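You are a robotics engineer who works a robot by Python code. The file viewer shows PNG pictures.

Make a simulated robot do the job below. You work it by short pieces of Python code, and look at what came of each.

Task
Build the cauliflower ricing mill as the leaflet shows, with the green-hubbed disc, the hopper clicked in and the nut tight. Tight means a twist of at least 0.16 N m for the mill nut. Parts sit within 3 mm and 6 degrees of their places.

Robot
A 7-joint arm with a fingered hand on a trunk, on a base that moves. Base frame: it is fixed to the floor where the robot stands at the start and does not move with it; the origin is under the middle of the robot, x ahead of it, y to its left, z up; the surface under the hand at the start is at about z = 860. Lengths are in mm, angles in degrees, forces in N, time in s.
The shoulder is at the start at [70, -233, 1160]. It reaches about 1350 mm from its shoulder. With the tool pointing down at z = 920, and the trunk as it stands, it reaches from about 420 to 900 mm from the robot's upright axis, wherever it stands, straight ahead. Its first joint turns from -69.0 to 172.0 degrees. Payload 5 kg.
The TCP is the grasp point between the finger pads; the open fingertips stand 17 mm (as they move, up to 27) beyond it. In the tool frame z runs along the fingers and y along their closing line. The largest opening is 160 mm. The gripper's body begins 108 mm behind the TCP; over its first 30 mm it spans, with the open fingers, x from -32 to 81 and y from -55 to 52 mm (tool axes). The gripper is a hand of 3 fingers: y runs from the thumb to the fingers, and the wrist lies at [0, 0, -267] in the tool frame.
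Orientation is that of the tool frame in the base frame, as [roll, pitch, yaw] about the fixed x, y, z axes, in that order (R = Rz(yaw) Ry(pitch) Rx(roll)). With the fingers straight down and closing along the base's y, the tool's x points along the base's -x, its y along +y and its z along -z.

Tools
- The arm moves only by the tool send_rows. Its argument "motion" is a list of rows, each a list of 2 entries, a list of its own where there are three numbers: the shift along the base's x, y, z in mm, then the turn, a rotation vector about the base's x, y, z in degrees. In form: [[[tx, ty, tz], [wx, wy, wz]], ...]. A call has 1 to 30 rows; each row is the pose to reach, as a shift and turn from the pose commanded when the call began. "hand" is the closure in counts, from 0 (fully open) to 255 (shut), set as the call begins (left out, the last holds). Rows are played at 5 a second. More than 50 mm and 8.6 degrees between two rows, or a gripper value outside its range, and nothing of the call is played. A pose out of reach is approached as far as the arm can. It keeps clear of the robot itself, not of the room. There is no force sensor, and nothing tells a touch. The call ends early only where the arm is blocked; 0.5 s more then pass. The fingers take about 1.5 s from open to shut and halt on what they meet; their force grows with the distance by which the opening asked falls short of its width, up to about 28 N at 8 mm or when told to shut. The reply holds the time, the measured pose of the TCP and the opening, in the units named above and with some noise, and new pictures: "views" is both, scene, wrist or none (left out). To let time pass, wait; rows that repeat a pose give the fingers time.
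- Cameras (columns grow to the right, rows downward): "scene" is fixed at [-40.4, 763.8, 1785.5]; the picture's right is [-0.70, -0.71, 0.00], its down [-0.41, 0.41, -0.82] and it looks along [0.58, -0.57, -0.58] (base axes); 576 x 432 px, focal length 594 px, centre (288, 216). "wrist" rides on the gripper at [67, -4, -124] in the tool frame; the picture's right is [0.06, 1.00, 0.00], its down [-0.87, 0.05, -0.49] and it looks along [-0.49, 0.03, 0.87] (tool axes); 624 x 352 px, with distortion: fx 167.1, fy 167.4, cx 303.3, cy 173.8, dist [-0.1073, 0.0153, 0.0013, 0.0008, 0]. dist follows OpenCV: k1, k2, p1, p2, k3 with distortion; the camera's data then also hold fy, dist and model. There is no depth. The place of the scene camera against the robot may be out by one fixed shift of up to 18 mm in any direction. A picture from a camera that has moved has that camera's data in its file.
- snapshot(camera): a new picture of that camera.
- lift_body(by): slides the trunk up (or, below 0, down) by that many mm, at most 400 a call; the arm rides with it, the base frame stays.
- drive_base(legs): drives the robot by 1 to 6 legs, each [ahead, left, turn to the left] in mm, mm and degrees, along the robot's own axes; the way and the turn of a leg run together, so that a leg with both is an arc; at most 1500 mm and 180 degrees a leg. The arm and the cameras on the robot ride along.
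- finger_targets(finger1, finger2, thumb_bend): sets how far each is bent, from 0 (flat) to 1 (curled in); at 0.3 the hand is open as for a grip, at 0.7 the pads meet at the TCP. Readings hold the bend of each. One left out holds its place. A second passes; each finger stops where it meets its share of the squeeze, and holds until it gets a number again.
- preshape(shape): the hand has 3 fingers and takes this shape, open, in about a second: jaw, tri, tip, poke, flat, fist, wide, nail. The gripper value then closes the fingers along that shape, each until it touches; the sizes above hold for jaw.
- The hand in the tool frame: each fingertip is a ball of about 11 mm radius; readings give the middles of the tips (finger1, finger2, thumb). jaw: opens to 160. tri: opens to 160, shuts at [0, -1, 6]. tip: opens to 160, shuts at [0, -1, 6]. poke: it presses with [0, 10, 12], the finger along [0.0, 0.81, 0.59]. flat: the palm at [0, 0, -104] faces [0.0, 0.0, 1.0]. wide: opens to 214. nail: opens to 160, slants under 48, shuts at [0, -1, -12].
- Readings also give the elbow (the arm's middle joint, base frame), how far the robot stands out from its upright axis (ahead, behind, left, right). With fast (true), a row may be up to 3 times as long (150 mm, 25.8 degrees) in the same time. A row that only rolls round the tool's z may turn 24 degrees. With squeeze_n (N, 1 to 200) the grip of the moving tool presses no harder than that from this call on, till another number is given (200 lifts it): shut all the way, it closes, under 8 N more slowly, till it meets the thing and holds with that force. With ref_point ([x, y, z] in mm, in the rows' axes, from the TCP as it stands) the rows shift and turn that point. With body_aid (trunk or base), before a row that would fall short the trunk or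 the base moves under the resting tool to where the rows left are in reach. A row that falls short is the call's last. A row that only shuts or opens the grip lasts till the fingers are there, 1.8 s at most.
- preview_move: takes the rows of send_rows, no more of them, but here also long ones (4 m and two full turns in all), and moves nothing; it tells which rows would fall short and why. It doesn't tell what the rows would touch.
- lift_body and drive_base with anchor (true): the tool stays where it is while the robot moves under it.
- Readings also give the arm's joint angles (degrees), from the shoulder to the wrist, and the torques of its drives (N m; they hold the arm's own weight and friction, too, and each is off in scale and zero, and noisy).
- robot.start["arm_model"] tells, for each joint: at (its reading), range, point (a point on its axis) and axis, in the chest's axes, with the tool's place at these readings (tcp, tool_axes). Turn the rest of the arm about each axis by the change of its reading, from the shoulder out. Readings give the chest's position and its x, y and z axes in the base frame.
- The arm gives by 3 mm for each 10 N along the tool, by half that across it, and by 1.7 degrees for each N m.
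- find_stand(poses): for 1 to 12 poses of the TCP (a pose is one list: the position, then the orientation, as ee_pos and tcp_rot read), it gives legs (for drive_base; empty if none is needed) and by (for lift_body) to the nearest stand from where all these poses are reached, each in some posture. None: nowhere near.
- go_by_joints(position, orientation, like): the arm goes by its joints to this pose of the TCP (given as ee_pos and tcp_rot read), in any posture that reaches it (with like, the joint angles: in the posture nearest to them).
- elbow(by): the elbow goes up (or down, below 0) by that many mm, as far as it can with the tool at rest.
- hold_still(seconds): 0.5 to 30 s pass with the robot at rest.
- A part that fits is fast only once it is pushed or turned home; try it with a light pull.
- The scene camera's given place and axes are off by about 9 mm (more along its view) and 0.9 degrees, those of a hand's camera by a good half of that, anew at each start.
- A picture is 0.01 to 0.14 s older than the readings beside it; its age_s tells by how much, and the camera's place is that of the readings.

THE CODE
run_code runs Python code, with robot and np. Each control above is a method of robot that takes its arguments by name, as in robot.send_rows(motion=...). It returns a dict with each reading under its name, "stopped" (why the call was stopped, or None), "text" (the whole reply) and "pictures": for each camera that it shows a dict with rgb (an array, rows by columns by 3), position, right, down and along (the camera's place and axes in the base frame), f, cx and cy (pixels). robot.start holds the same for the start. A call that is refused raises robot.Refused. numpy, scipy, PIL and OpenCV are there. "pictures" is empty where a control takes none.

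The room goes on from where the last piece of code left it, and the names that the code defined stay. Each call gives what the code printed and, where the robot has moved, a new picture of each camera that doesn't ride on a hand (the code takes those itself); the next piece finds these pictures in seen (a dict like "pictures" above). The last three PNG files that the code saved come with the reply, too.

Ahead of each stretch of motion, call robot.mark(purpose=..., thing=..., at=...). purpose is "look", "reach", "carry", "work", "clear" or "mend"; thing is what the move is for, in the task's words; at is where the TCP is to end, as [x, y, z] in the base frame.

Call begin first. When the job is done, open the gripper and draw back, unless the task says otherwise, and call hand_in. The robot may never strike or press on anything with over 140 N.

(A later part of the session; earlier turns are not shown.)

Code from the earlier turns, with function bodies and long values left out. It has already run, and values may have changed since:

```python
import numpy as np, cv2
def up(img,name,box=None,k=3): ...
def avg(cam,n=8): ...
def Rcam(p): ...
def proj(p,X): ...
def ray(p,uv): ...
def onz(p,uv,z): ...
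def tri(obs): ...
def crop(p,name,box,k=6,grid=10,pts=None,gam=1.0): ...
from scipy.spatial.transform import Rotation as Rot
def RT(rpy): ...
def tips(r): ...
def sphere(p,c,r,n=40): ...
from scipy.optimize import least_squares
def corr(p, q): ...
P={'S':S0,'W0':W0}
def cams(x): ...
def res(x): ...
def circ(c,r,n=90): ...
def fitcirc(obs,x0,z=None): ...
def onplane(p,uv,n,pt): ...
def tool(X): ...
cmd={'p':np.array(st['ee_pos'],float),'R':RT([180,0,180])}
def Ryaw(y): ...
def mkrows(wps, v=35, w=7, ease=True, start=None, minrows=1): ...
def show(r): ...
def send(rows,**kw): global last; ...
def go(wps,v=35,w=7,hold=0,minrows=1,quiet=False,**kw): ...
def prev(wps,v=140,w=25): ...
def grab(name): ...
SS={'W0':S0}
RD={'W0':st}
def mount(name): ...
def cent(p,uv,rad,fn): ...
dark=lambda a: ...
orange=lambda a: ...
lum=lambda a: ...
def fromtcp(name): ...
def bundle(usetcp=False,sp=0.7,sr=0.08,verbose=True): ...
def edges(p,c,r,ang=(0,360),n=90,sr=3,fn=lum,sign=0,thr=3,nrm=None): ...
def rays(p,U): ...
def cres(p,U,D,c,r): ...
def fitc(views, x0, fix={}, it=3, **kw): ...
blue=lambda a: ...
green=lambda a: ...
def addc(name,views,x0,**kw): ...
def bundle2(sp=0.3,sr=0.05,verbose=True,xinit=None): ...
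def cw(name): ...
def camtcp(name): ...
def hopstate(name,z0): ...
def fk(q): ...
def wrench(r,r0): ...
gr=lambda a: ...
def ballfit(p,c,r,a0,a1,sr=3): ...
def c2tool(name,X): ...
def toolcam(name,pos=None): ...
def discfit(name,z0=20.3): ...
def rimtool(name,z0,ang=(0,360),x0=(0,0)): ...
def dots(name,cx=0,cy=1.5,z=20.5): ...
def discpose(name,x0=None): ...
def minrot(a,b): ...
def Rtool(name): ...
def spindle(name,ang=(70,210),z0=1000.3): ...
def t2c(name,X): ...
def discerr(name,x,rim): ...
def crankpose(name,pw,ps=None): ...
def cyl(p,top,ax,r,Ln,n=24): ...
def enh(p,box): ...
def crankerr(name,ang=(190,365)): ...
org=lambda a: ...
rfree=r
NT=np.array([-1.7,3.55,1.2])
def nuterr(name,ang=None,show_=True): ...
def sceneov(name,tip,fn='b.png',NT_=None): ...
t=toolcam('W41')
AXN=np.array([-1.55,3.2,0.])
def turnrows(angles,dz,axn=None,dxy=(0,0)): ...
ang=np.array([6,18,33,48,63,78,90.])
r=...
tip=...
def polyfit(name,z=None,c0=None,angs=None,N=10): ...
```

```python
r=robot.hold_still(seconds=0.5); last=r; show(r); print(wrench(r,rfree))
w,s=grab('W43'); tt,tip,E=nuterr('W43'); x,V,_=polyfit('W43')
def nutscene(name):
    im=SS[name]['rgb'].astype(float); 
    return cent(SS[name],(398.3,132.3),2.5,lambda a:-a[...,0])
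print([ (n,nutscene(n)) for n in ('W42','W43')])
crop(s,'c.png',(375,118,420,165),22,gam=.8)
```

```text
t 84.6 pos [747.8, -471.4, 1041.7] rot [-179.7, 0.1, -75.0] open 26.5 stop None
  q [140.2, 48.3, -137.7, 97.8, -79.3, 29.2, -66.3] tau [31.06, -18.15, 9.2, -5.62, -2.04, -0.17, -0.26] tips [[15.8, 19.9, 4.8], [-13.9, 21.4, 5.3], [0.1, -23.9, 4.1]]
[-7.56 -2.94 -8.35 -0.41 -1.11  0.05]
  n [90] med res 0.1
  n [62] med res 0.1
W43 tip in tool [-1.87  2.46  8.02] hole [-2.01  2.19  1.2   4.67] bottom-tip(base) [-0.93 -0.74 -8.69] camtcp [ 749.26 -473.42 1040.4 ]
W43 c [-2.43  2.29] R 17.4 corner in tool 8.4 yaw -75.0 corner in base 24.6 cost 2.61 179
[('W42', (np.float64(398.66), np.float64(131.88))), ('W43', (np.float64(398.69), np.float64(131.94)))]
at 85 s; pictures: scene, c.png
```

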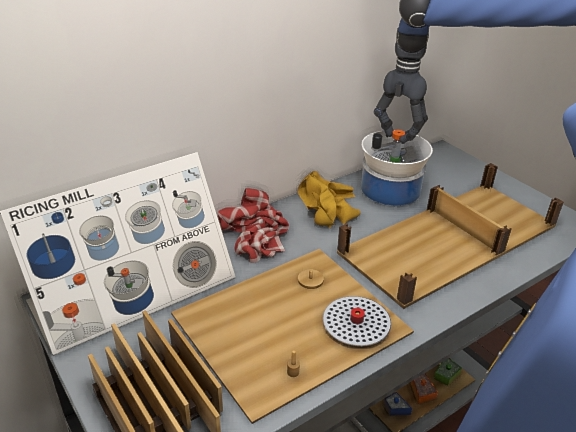

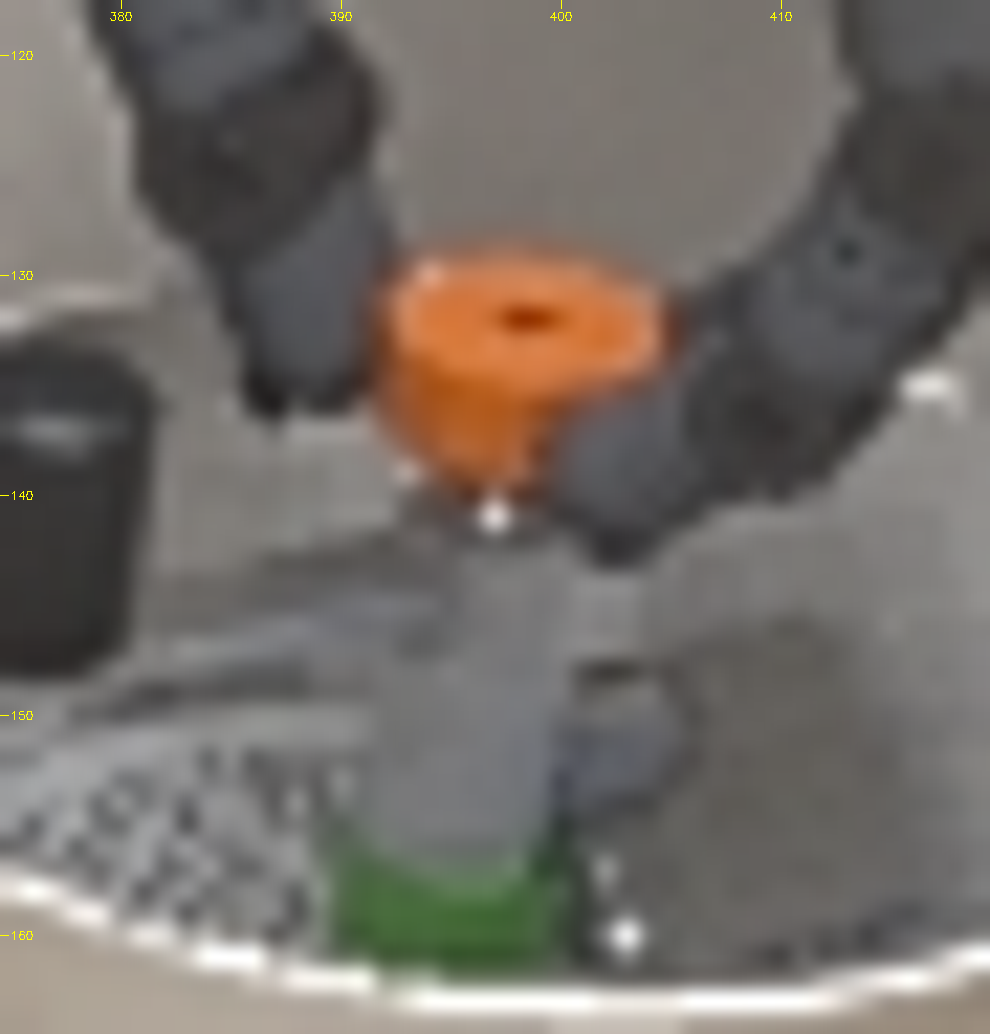

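```python
AXN=np.array([-1.6,2.4,0.])
ang=np.array([8,24,42,60,78,96,108,114.])
r=send(turnrows(ang,-ang/114*0.6,dxy=(1.2,0.5))); show(r); print(wrench(r,rfree))
w,s=grab('W44'); tt,tip,E=nuterr('W44'); x,V,_=polyfit('W44',c0=[-2.2,2.3]); print(nutscene('W44'))
crop(w,'a.png',(230,90,390,240),7,pts=V)
crop(s,'c.png',(365,110,425,165),16,gam=.8)
```

```text
t 86.6 pos [745.0, -474.8, 1040.3] rot [-180.0, 0.4, 171.0] open 26.6 stop None
  q [139.3, 49.4, -135.5, 98.1, -81.1, 27.9, 47.7] tau [29.1, -20.71, 13.35, -2.67, -0.22, 1.74, -0.31] tips [[15.8, 19.9, 4.8], [-13.9, 21.4, 5.3], [0.1, -23.9, 4.1]]
[-7.92  6.79 -9.26 -0.61 -1.16  0.1 ]
  n [90] med res 0.1
  n [90] med res 0.09
W44 tip in tool [-1.83  2.36  7.14] hole [-2.53  2.4   1.2   4.28] bottom-tip(base) [-0.14  1.28 -9.56] camtcp [ 743.66 -475.88 1039.78]
W44 c [-2.33  2.48] R 17.27 corner in tool 9.4 yaw 170.9 corner in base 17.5 cost 1.9 180
(np.float64(395.31), np.float64(133.55))
at 87 s; pictures: scene, a.png, c.png
```

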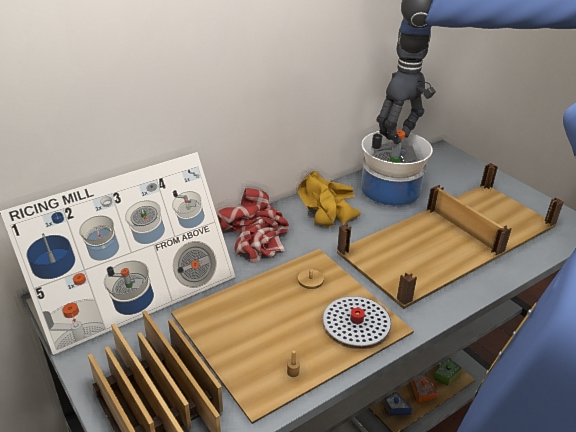

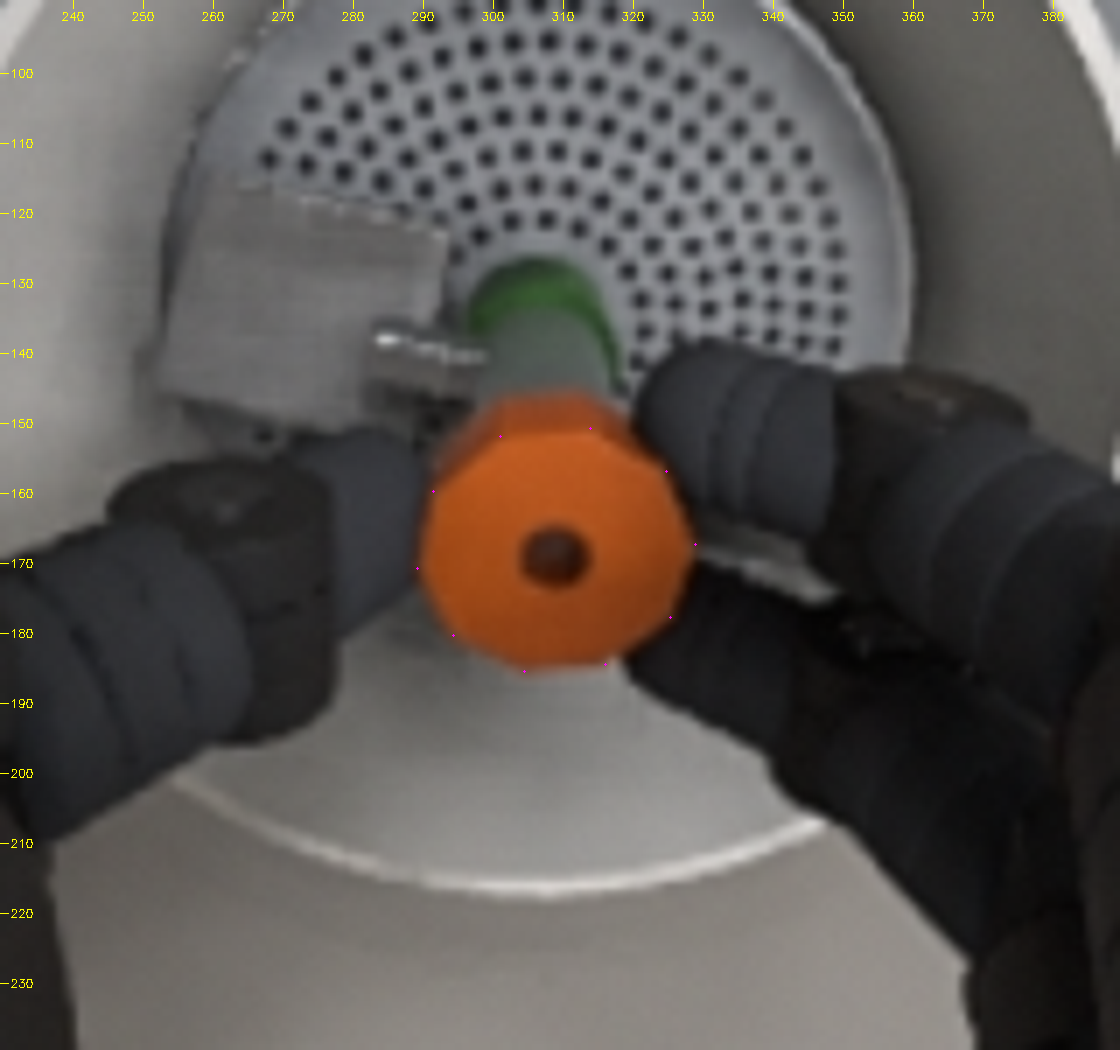

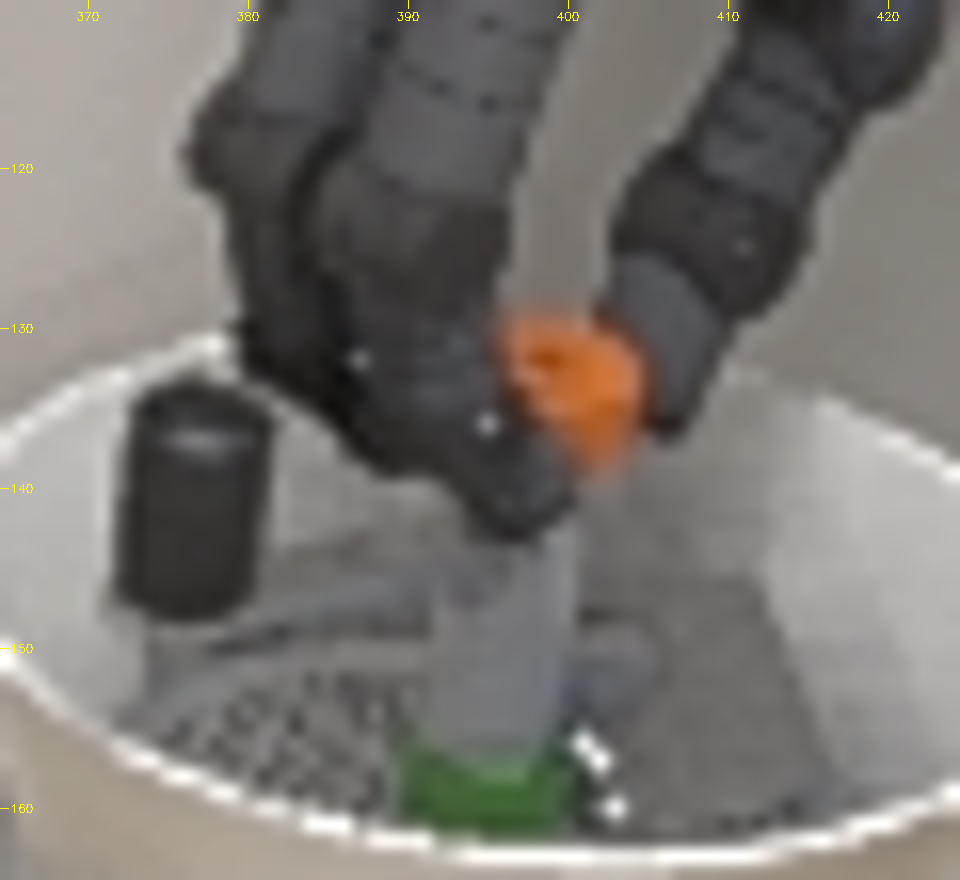

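```python
def lat(r):
    _,J=fk(r['joint angles']); d=np.array(r['joint torques'])[4:6]-[0.02,0.33]
    return np.linalg.solve(J[:2,4:6].T,d)
for n in ['W12','W16','W27','W37','W38','W39','W40','W41','W42','W43','W44']:
    r_=RD[n]; print(n,r_['tcp_rot'][2],lat(r_),r_['joint torques'][4:])
def rimfull(name):
    yaw=RD[name]['tcp_rot'][2]; c=cw(name)
    rim,E=fitc([(c,dict(ang=(yaw-85,yaw+85))),(c,dict(ang=(yaw+155,yaw+200),n=40))],[745.5,-472.3,1000.3,96.1],fix={3:96.1},sign=-1,sr=4,fn=blue)
    return c2tool(name,rim[:3]+[0,0,33.7])
for n in ['W40','W41','W43','W44']: print(n,rimfull(n))
print(cmd['p'])
```

```text
W12 139.9 [-0.07 -0.01] [0.0, 0.34, -0.24]
W16 140.0 [-0.1  -0.22] [-0.05, 0.3, -0.23]
W27 -83.0 [-0.29  0.35] [0.01, 0.45, -0.23]
W37 14.8 [ 0.19 -0.57] [-0.05, 0.18, -0.21]
W38 14.8 [-1.5  -0.11] [-0.36, 0.57, -0.17]
W39 14.8 [-1.4  -0.17] [-0.35, 0.54, -0.24]
W40 14.8 [-1.44 -0.46] [-0.42, 0.49, -0.18]
W41 14.8 [-3.83  0.19] [-0.86, 1.04, -0.19]
W42 -75.0 [-4.01 -4.91] [-2.01, -0.02, -0.47]
W43 -75.0 [-3.73 -5.41] [-2.04, -0.17, -0.26]
W44 171.0 [-3.87  3.68] [-0.22, 1.74, -0.31]
  n [90, 40] med res 0.1
W40 [-1.27  3.4   9.22]
  n [89, 40] med res 0.11
W41 [-1.16  3.17  8.64]
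  n [90, 36] med res 0.1
W43 [-1.81  2.24  8.02]
  n [90, 40] med res 0.1
W44 [-1.96  2.42  7.35]
[ 744.82 -475.01 1035.1 ]
at 87 s; pictures: none, as the robot has not moved
```

```python
ang=np.array([8,24,42,60,78,96,108,113.])
r=send(turnrows(ang,-ang/113*0.4,dxy=(0.4,-0.4))+[turnrows(ang,-ang/113*0.4,dxy=(0.4,-0.4))[-1]]); show(r); print(wrench(r,rfree),lat(r))
w,s=grab('W45'); print(rimfull('W45')); x,V,_=polyfit('W45',c0=[-2.2,2.3]); print(nutscene('W45'))
crop(w,'a.png',(230,90,390,240),7,pts=V)
crop(s,'c.png',(365,110,425,165),16,gam=.8)
```

```text
t 88.5 pos [745.2, -469.6, 1040.5] rot [-179.7, 0.3, 57.8] open 26.6 stop None
  q [138.1, 49.3, -134.1, 97.7, -82.3, 28.0, 160.5] tau [32.11, -21.61, 14.98, -7.08, 1.96, -0.3, -0.19] tips [[15.8, 19.9, 4.8], [-13.9, 21.4, 5.3], [0.1, -23.9, 4.1]]
[ 1.49  4.42 -7.39 -0.39 -1.36 -0.01] [6.08 1.8 ]
  n [90, 40] med res 0.1
[-1.97  2.39  6.7 ]
W45 c [-2.61  2.34] R 17.24 corner in tool 9.1 yaw 58.0 corner in base 12.9 cost 1.61 167
(np.float64(400.19), np.float64(132.7))
at 88 s; pictures: scene, a.png, c.png
```

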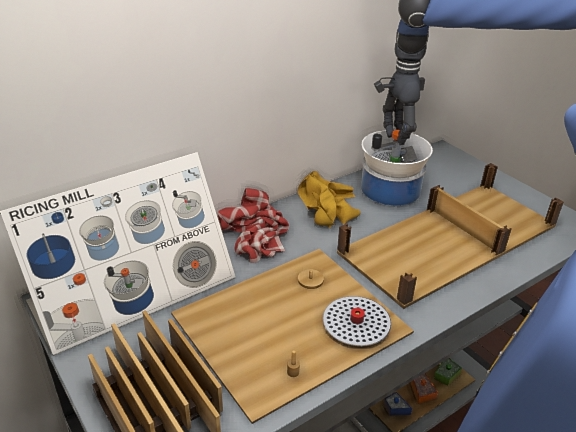

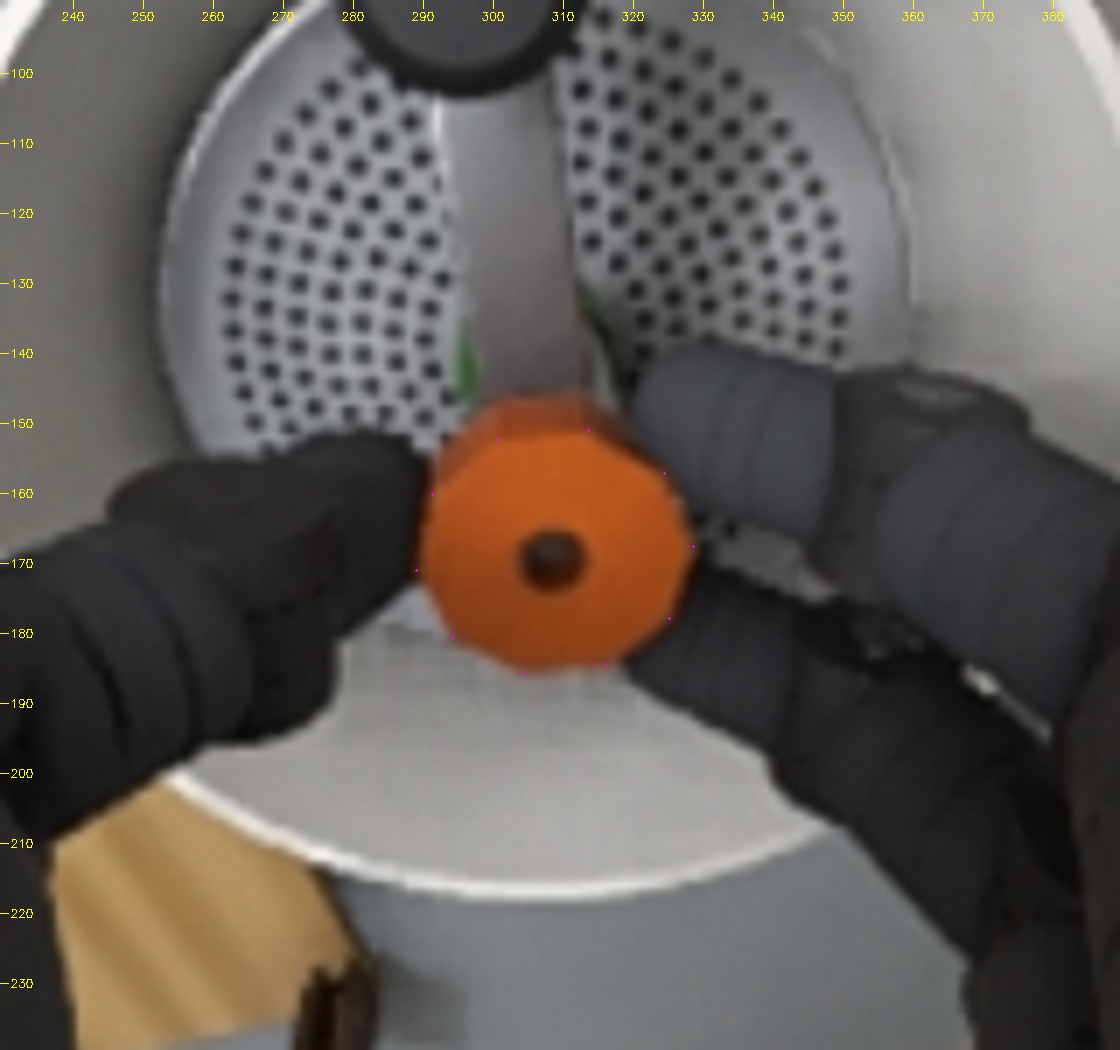

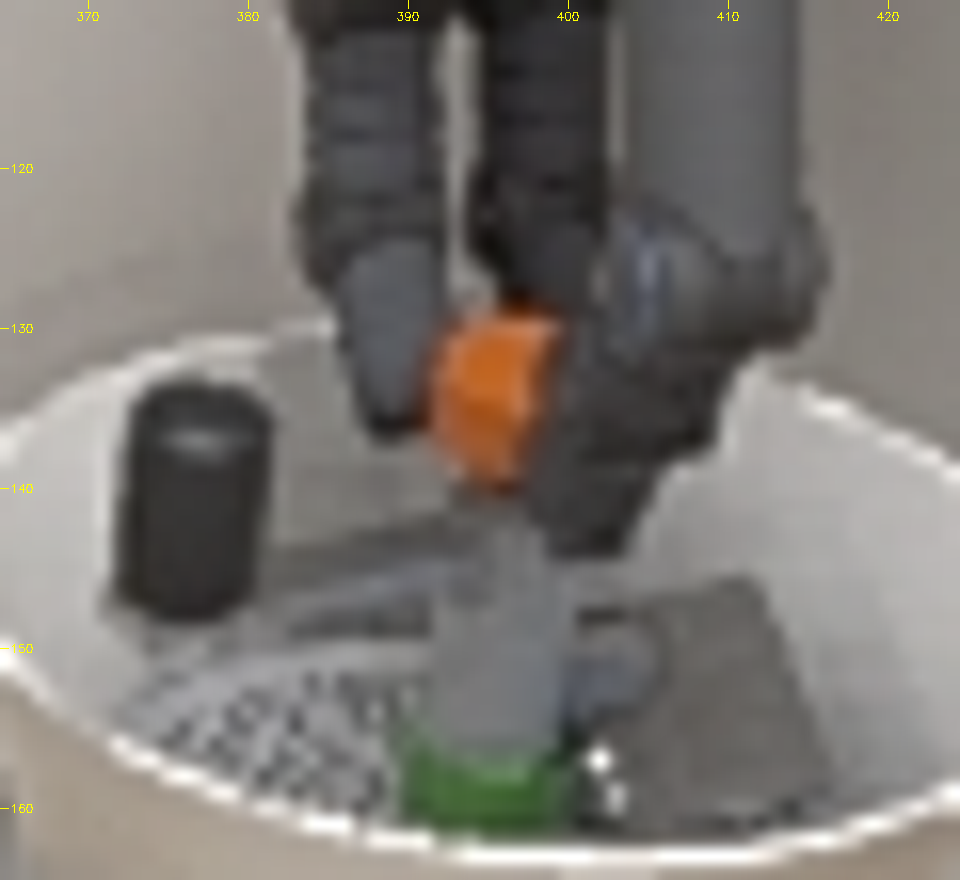

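```python
r=send([[[-0.8,-0.2,z],[0,0,0]] for z in (2.5,4.5,5.5,5.5)]); show(r); print(wrench(r,rfree),lat(r))
w,s=grab('W46'); print(rimfull('W46')); x,V,_=polyfit('W46',c0=[-2.2,2.3])
crop(s,'c.png',(365,110,425,165),16,gam=.8)
```

```text
t 89.3 pos [743.8, -468.1, 1041.8] rot [-179.6, 0.3, 57.9] open 25.7 stop None
  q [138.2, 49.4, -134.0, 97.8, -82.5, 28.1, 160.4] tau [39.6, -22.06, 17.51, -8.54, 0.76, -0.17, -0.13] tips [[14.8, 22.1, 5.3], [-14.9, 21.9, 6.0], [0.1, -23.9, 4.1]]
[-2.72  2.56  2.79 -0.31 -1.72 -0.06] [ 2.92 -0.07]
  n [90, 40] med res 0.1
[-1.94  2.41  7.73]
W46 c [-1.89  2.48] R 17.02 corner in tool 7.9 yaw 58.1 corner in base 14.1 cost 1.98 169
at 89 s; pictures: scene, c.png
```

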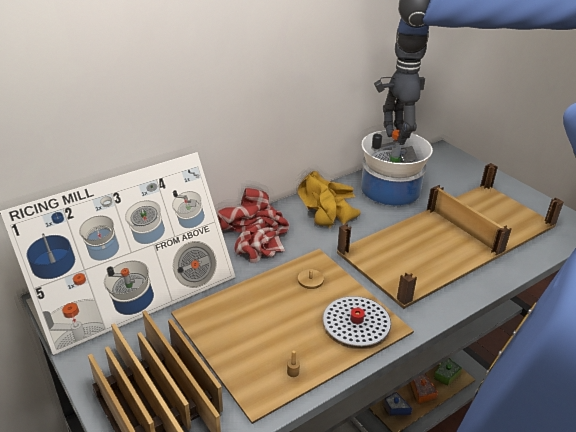

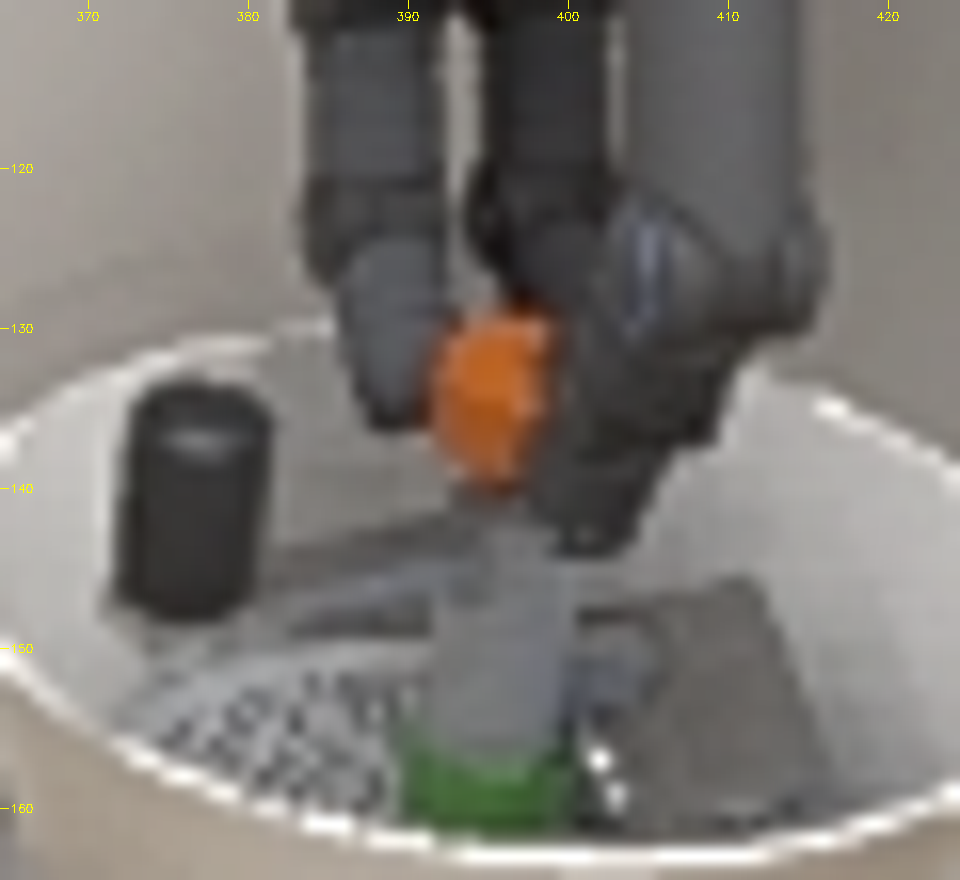

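```python
c41=np.array([745.48,-470.16]); a=np.array([-1.55,3.2,0]); c43=c41+(Ryaw(15)@a-Ryaw(-75)@a)[:2]
c46=cmd['p'][:2].copy(); c45=c46+[0.8,0.2]
DAT=[('W38',np.array([744.63,-470.31]),15),('W40',c41,15),('W41',c41,15),('W43',c43,-75),('W44',np.array([744.82,-475.01]),171),('W45',c45,58),('W46',c46,58)]
def fitaxis(DAT,k=6.7):
    A=[];b=[]
    for n,cx,yw in DAT:
        tt=rimfull(n)[:2]; R2=Ryaw(yw)[:2,:2]
        A.append(np.c_[np.eye(2),-R2]); b.append(cx+R2@tt-lat(RD[n])/k)
    A=np.vstack(A);b=np.concatenate(b); x=np.linalg.lstsq(A,b,rcond=None)[0]; print('S',x[:2],'delta',x[2:],'res',(A@x-b)); return x
import io,contextlib
ax_=fitaxis(DAT[1:])
print(cmd['p'])
```

```text
n [90, 40] med res 0.1
  n [89, 40] med res 0.11
  n [90, 36] med res 0.1
  n [90, 40] med res 0.1
  n [90, 40] med res 0.1
  n [90, 40] med res 0.1
S [ 746.52 -473.23] delta [0.98 0.03] res [ 0.22  0.24 -0.18  0.09  0.06  0.06 -0.23  0.07 -0.08 -0.18  0.21 -0.27]
[ 745.18 -470.86 1040.2 ]
at 89 s; pictures: none, as the robot has not moved
```

```python
SAX=ax_[:2]; GC=np.array([-0.4,2.8,0]); yaw_now=58.
def yawrows(yaws,zs,gc=None):
    rows=[]; gc=GC if gc is None else gc
    for y,z in zip(yaws,zs):
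        p=np.r_[SAX-(Ryaw(y)@gc)[:2],z]
        rows.append([list(map(float,p-cmd['p'])),[0.,0.,float(y-yaw_now)]])
    return rows
def sendyaw(yaws,zs,gc=None,**kw):
    global yaw_now
    r=send(yawrows(yaws,zs,gc),**kw); yaw_now=yaws[-1]
    if r['stopped']: print(r['text'])
    return r
print(Rot.from_matrix(cmd['R']).as_euler('xyz',degrees=True))
def nutblob(name):
    im=SS[name]['rgb'].astype(float)[122:146,386:410]; o=np.clip(((im[...,0]-im[...,2])/(im.sum(-1)+10)-0.08)/0.25,0,1)
    yy,xx=np.mgrid[122:146,386:410]; return np.array([(o*xx).sum()/o.sum(),(o*yy).sum()/o.sum(),o.sum()])
robot.mark(purpose='reach',thing='mill nut',at=[746,-470,1039])
ys=[58,58,62,78,101,124,147,170,193,216,239,262,285,308,331,354,372,380]
zs=[1039,1041,1048,1054]+[1055]*11+[1053,1046,1038.6]
r=sendyaw(ys+[380],zs+[1038.6],hand=192); show(r); print(lat(r)); rfree=r
w,s=grab('W47'); print(rimfull('W47')); x,V,_=polyfit('W47',c0=[-1.5,2.8]); print(nutblob('W47'))
crop(w,'a.png',(230,90,390,240),7,pts=V)
crop(s,'c.png',(365,110,425,165),16,gam=.8)
```

```text
[180.   0.  58.]
Traceback (most recent call last):
  File "code69", line 21, in <module>
    r=sendyaw(ys+[380],zs+[1038.6],hand=192); show(r); print(lat(r)); rfree=r
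  File "code69", line 11, in sendyaw
    r=send(yawrows(yaws,zs,gc),**kw); yaw_now=yaws[-1]
  File "code9", line 30, in send
    r=robot.send_rows(motion=rows,**kw); last=r; LOG.append(r)
Refused: row 4 steps farther than a row can; nothing moved
at 89 s; pictures: scene
```

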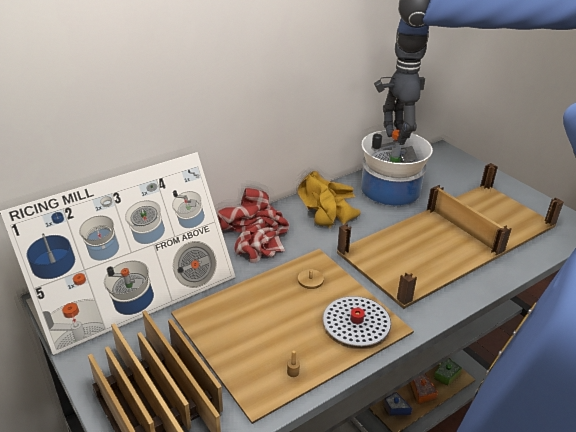

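```python
def backstroke(y0,y1,z0,zlift,z1,step=22.5):
    n=int(np.ceil((y1-y0-26)/step))
    ys=[y0,y0,y0+5,y0+13]+list(np.linspace(y0+13,y1-13,n+1)[1:])+[y1-5,y1,y1]
    zs=[z0,z0+2,(z0+zlift)/2+2,zlift]+[zlift]*n+[(z1+zlift)/2,z1+1,z1]
    return ys,zs
for step in (22.5,18):
    try:
        ys,zs=backstroke(58,380,1039,1055,1038.6,step); r=sendyaw(ys,zs,hand=192); print('step',step); break
    except robot.Refused as ex: print(ex)
show(r); print(lat(r)); rfree=r
w,s=grab('W47'); print(rimfull('W47')); x,V,_=polyfit('W47',c0=[-1.5,2.8]); print(nutblob('W47'))
crop(w,'a.png',(230,90,390,240),7,pts=V)
crop(s,'c.png',(365,110,425,165),16,gam=.8)
```

```text
step 22.5
t 94.0 pos [743.8, -469.2, 1039.9] rot [-179.7, 0.1, 20.0] open 39.8 stop None
  q [144.8, 44.6, -146.7, 99.2, -72.0, 33.1, -159.0] tau [36.58, -21.46, 13.91, -8.4, 0.1, 0.15, -0.14] tips [[15.3, 30.0, 6.8], [-15.5, 30.0, 5.9], [-0.8, -30.2, 5.0]]
[ 0.63 -0.34]
  n [90, 40] med res 0.1
[-1.32  2.66  6.83]
W47 c [-1.86  2.4 ] R 17.26 corner in tool 8.8 yaw 20.1 corner in base 11.3 cost 1.47 154
[401.13 135.09  60.09]
at 94 s; pictures: scene, a.png, c.png
```

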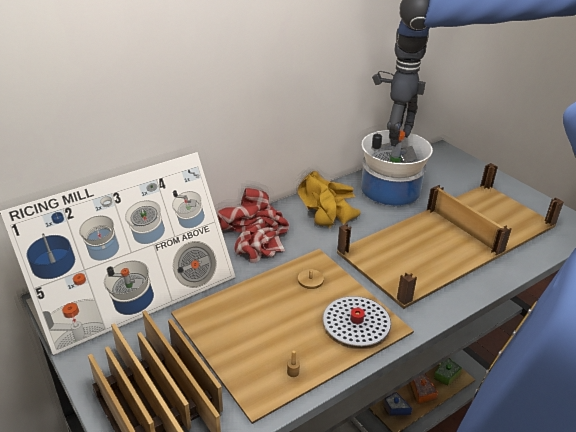

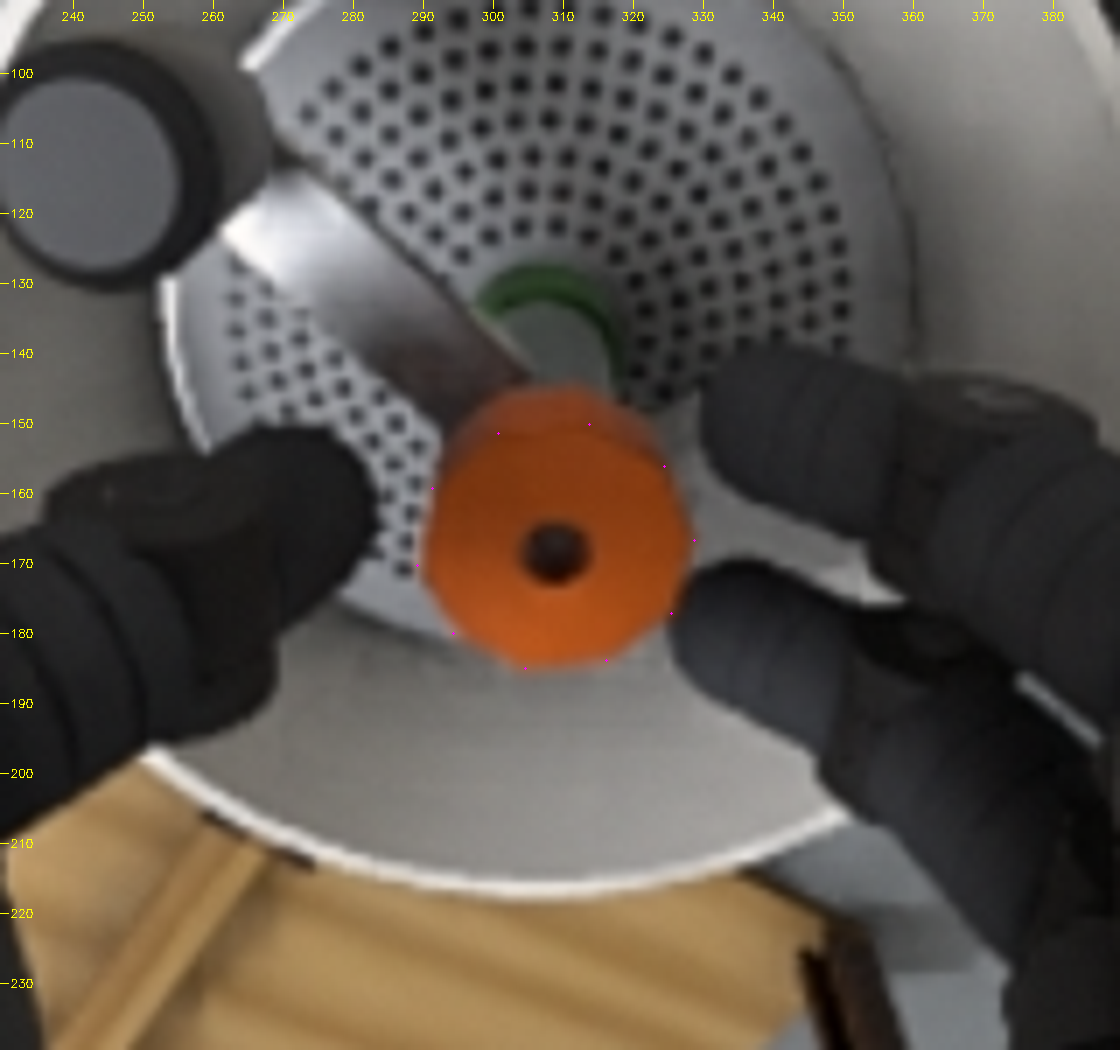

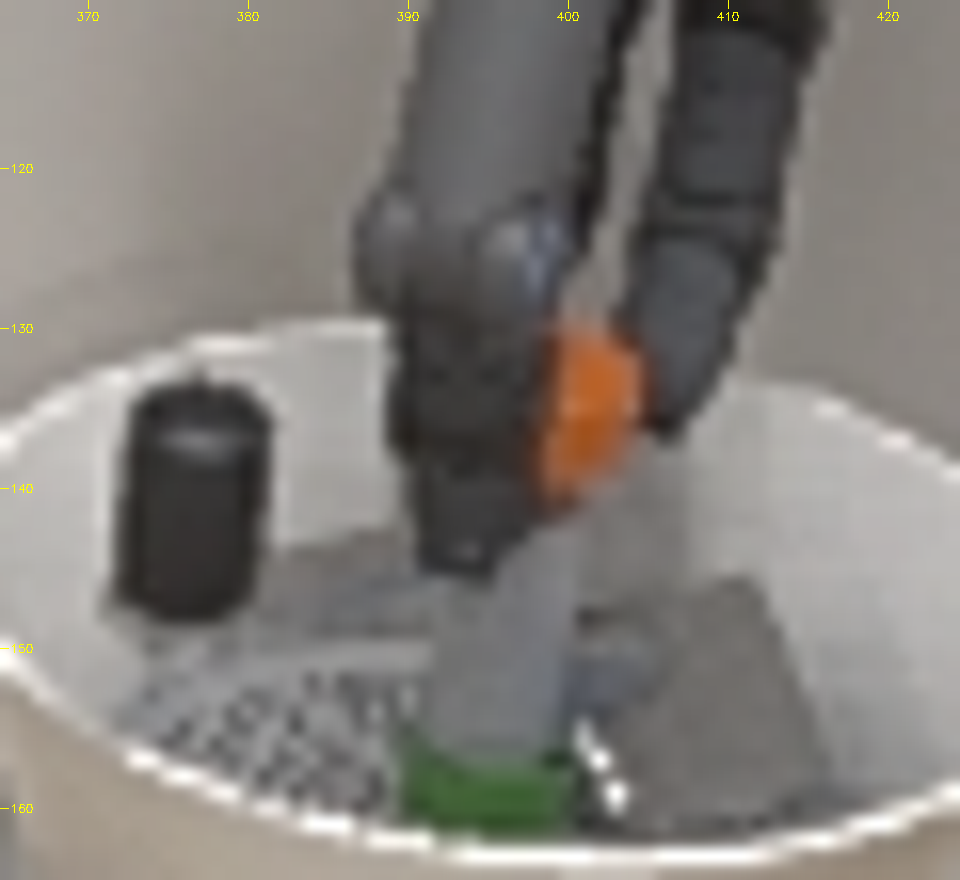

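```python
print(nutblob('W40'),nutblob('W41'),nutblob('W47'))
def nutstate(name):
    with contextlib.redirect_stdout(io.StringIO()):
        tt=rimfull(name); x,V,_=polyfit(name,c0=[tt[0]-0.4,tt[1]])
    ztop=1.2+(x[0]-tt[0])/0.51; r_=RD[name]; yaw=np.degrees(np.arctan2(Rtool(name)[1,0],Rtool(name)[0,0]))
    print(f"{name} yaw {yaw_now:.0f} cmdz {cmd['p'][2]:.1f} tip {tt} nut c {x[:2]} R {x[2]:.2f} top {ztop:.1f} tipdepth {tt[2]-ztop:.1f} corner {x[3]:.1f} base {(yaw-x[3])%36:.1f} tau7 {r_['joint torques'][6]} lat {lat(r_)} Fz {wrench(r_,rfree)[2]:.1f} open {r_['opening']}")
    return x[3],tt,ztop
PITCH=2.0
def seg(y1,first=False,step=20,extra=0.0,**kw):
    y0=yaw_now; z0=cmd['p'][2]; d=y0-y1
    n=max(2,int(np.ceil(d/step))+1); sp=np.ones(n); 
    if n>=4: sp[0]=sp[-1]=0.5
    f=np.cumsum(sp)/sp.sum(); ys=list(y0-d*f); zs=list(z0-(PITCH*d/360+extra)*f)
    if first: ys=[y0]*2+ys; zs=[z0]*2+zs
    return sendyaw(ys+[ys[-1]],zs+[zs[-1]],**kw)
cnt=48
def check():
    global cnt
    n='W%d'%cnt; cnt+=1; grab(n); return (n,)+nutstate(n)
robot.mark(purpose='work',thing='mill nut',at=[746,-474,1037])
r=sendyaw([380],[1038.6],hand=255,squeeze_n=10); n,c0,_,_=check()
r=seg(220,first=True); n,c1,_,_=check()
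if abs((c1-c0+18)%36-18)<6 and r['joint torques'][6]<-0.11:
    r=seg(56); n,c2,_,_=check()
crop(P[n],'a.png',(230,90,390,240),7)
crop(SS[n],'c.png',(365,110,425,165),16,gam=.8)
```

```text
[401.23 134.66  61.32] [401.13 134.61  63.16] [401.13 135.09  60.09]
W48 yaw 380 cmdz 1038.6 tip [-1.36  2.46  6.31] nut c [-2.1   2.43] R 17.39 top -0.2 tipdepth 6.6 corner 8.0 base 12.2 tau7 -0.2 lat [ 0.49 -0.61] Fz 1.4 open 25.9
W49 yaw 220 cmdz 1037.7 tip [-1.63  2.42  6.11] nut c [-2.1   2.65] R 17.35 top 0.3 tipdepth 5.8 corner 9.5 base 30.3 tau7 -0.24 lat [-2.79 -1.28] Fz 2.8 open 25.1
W50 yaw 56 cmdz 1036.8 tip [-1.44  2.51  5.53] nut c [-2.08  2.61] R 17.27 top -0.1 tipdepth 5.6 corner 9.8 base 10.1 tau7 -0.15 lat [1.25 0.04] Fz 1.2 open 25.1
at 101 s; pictures: scene, a.png, c.png
```

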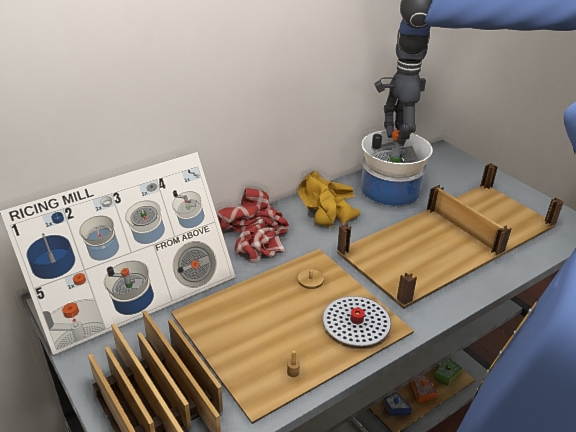

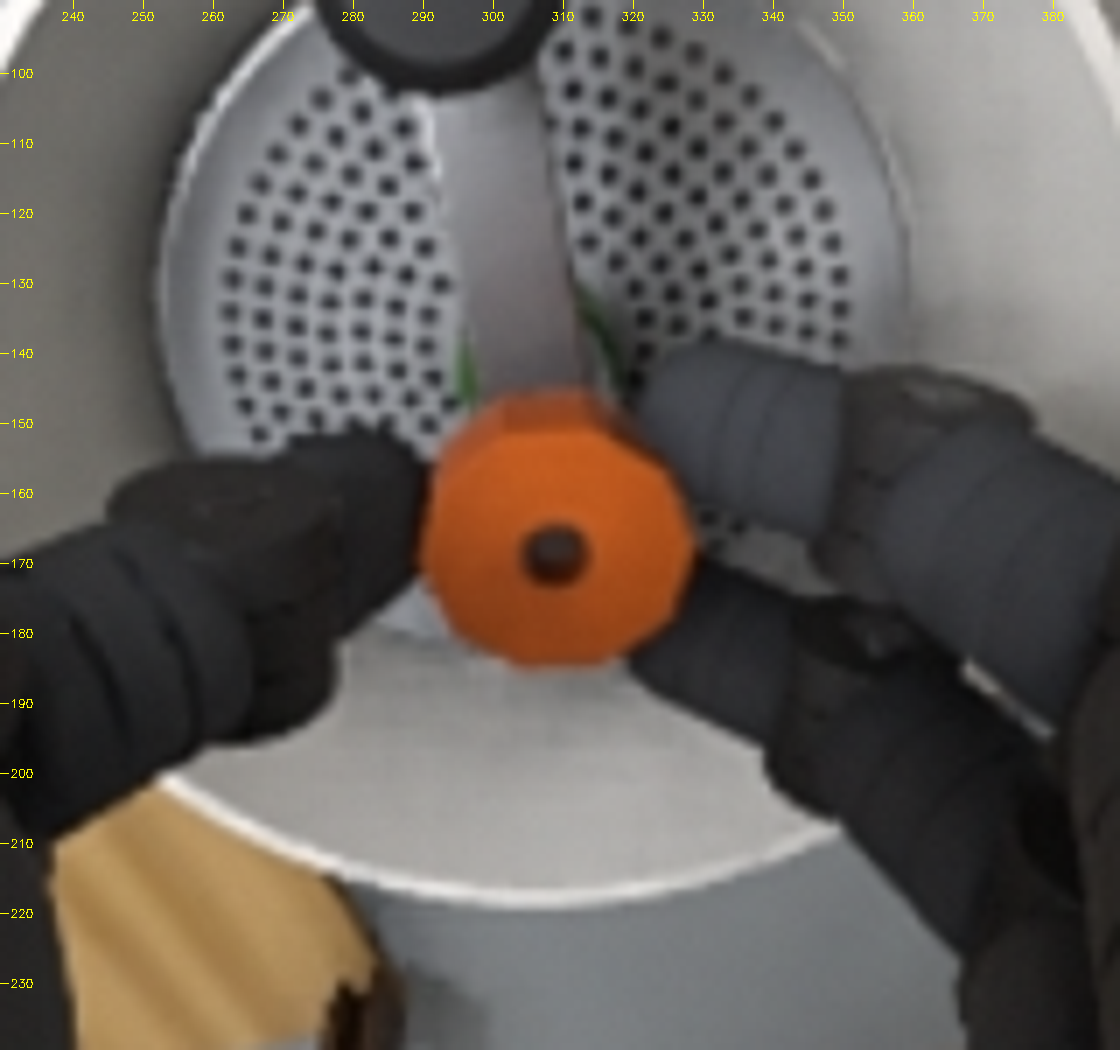

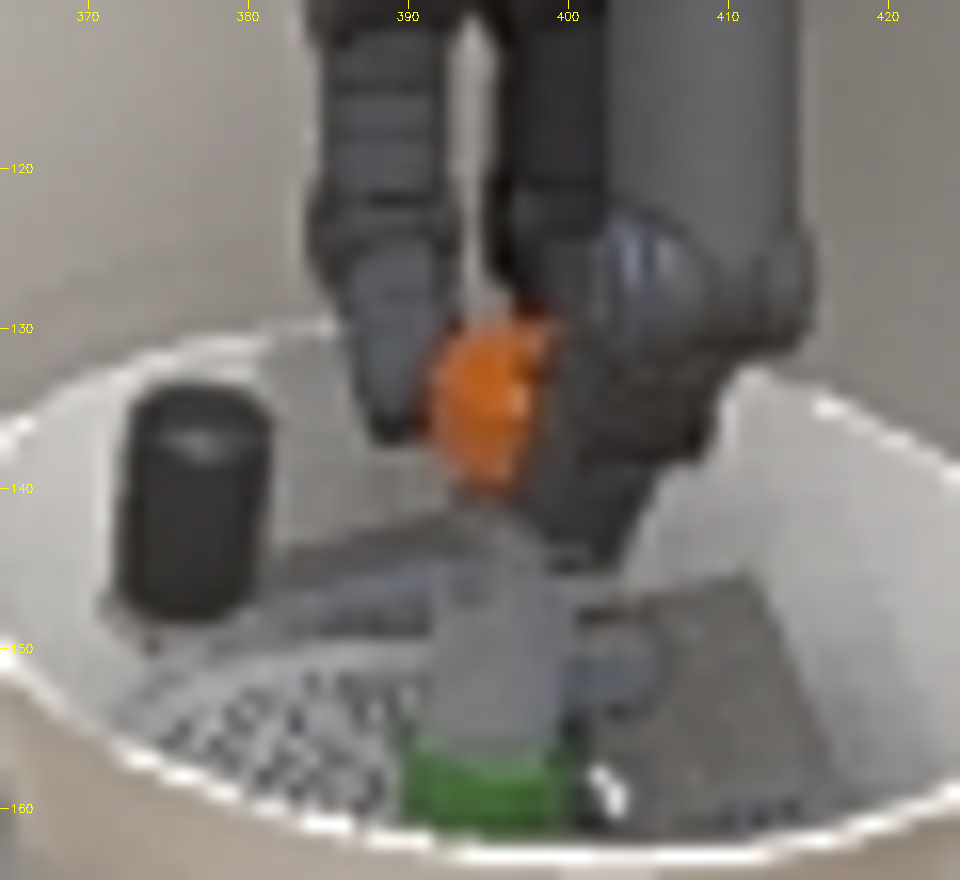

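```python
PITCH=1.25
def stroke(zg,mid=(222,),end=56,sq=10,lift=14):
    global rfree
    robot.mark(purpose='reach',thing='mill nut',at=[746,-470,float(zg)])
    z0=cmd['p'][2]; ys,zs=backstroke(yaw_now,382,z0,zg+lift,zg); rfree=sendyaw(ys[:-1],zs[:-2]+[zg],hand=192)
    robot.mark(purpose='work',thing='mill nut',at=[746,-474,float(zg-1)])
    r=sendyaw([382],[zg],hand=255,squeeze_n=sq); n,c0,_,_=check(); first=True
    for y in list(mid)+[end]:
        r=seg(y,first=first); first=False; n,c1,tt,zt=check()
        if abs((c1-c0+18)%36-18)>6 or r['joint torques'][6]>-0.10 or r['stopped']: print('STOP: load or slip'); return n,False
        c0=c1
    return n,True
n,ok=stroke(1038.2)
crop(P[n],'a.png',(230,90,390,240),7)
crop(SS[n],'c.png',(365,110,425,165),16,gam=.8)
```

```text
W51 yaw 382 cmdz 1038.2 tip [-1.84  2.02  6.47] nut c [-2.04  1.93] R 17.20 top 0.8 tipdepth 5.7 corner 11.9 base 10.1 tau7 -0.24 lat [-0.35  0.39] Fz 0.8 open 22.8
W52 yaw 222 cmdz 1037.6 tip [-1.64  2.28  6.05] nut c [-1.79  2.31] R 17.20 top 0.9 tipdepth 5.1 corner 11.8 base 29.9 tau7 -0.27 lat [1.04 0.15] Fz 2.2 open 22.7
W53 yaw 56 cmdz 1037.1 tip [-1.76  2.3   5.38] nut c [-2.02  2.34] R 17.12 top 0.7 tipdepth 4.7 corner 12.9 base 6.9 tau7 -0.35 lat [-1.83  1.37] Fz 1.2 open 22.7
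at 112 s; pictures: scene, a.png, c.png
```

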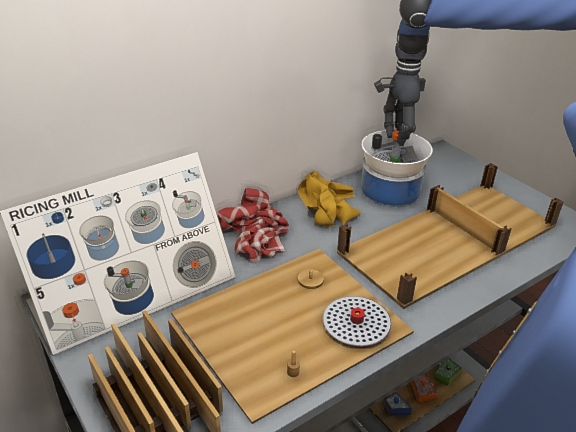

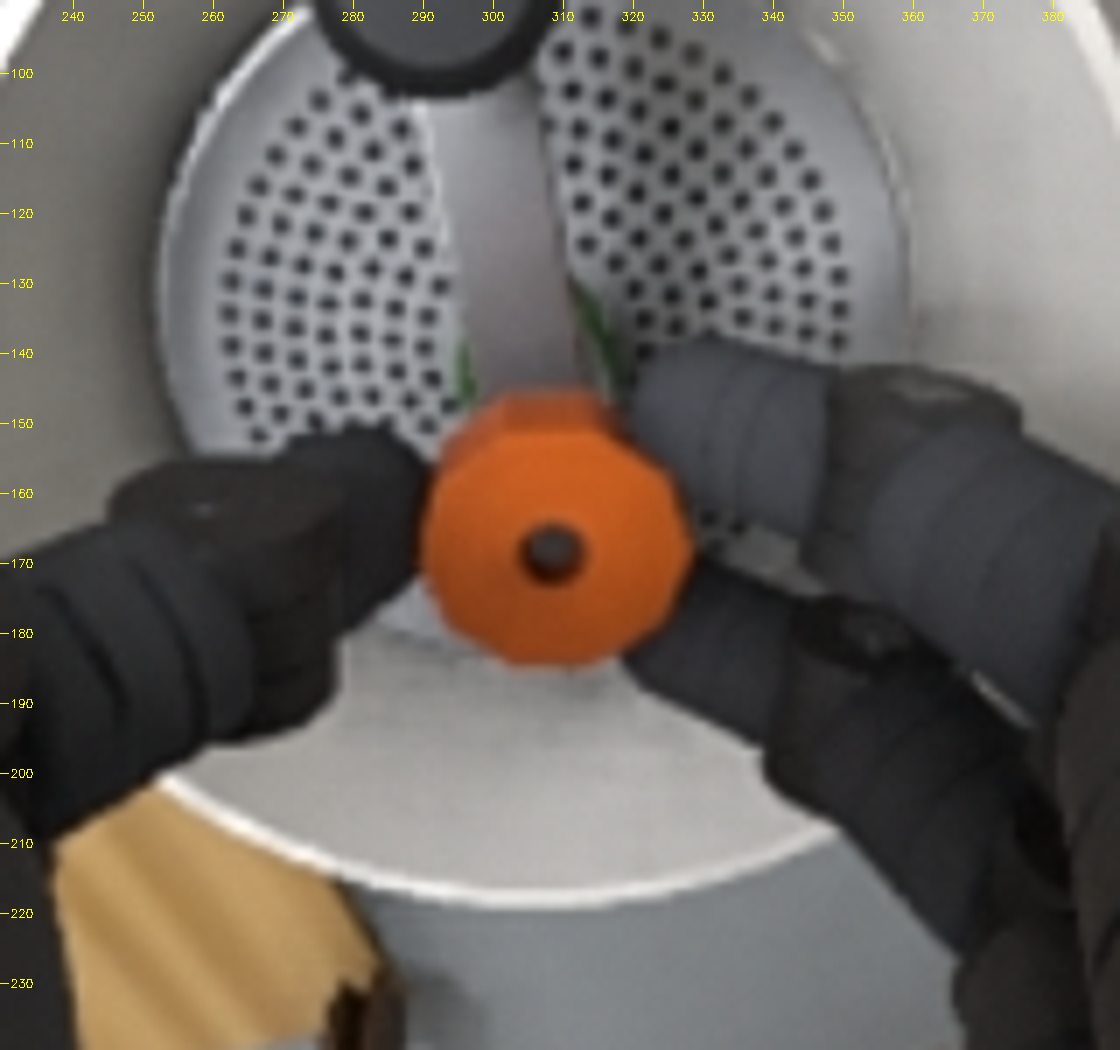

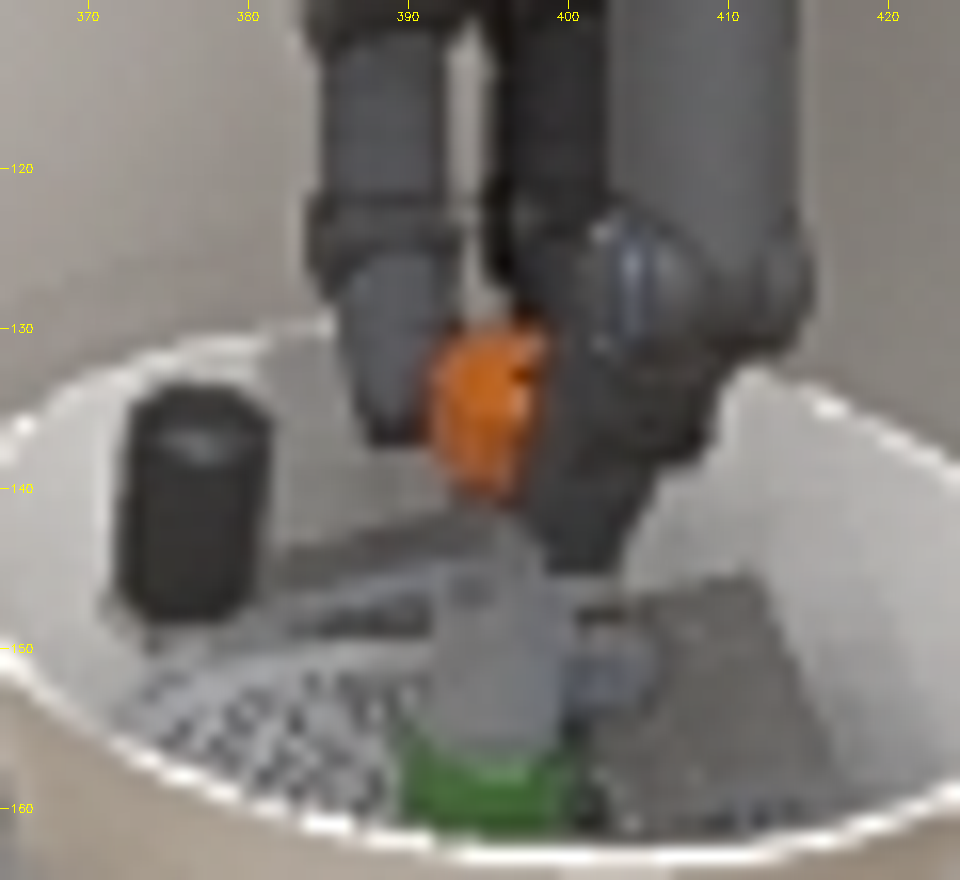

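```python
n,ok=stroke(1037.3,mid=(274,166))
crop(P[n],'a.png',(230,90,390,240),7)
crop(SS[n],'c.png',(365,110,425,165),16,gam=.8)
```

```text
W54 yaw 382 cmdz 1037.3 tip [-2.03  2.45  5.73] nut c [-2.15  2.25] R 17.13 top 1.0 tipdepth 4.8 corner 15.9 base 6.0 tau7 -0.2 lat [-0.12  0.09] Fz 0.9 open 22.9
W55 yaw 274 cmdz 1036.9 tip [-1.8   1.76  5.32] nut c [-2.11  1.93] R 17.22 top 0.6 tipdepth 4.7 corner 14.6 base 7.3 tau7 -0.19 lat [-1.01  0.73] Fz 1.5 open 22.9
W56 yaw 166 cmdz 1036.5 tip [-1.91  2.07  5.05] nut c [-1.97  2.18] R 17.17 top 1.1 tipdepth 4.0 corner 14.2 base 7.8 tau7 -0.27 lat [-0.82 -3.46] Fz 0.5 open 23.3
W57 yaw 56 cmdz 1036.2 tip [-1.62  2.42  4.69] nut c [-1.47  2.33] R 17.07 top 1.5 tipdepth 3.2 corner 15.0 base 5.0 tau7 -0.26 lat [-3.77 -1.39] Fz 1.7 open 23.3
at 125 s; pictures: scene, a.png, c.png
```

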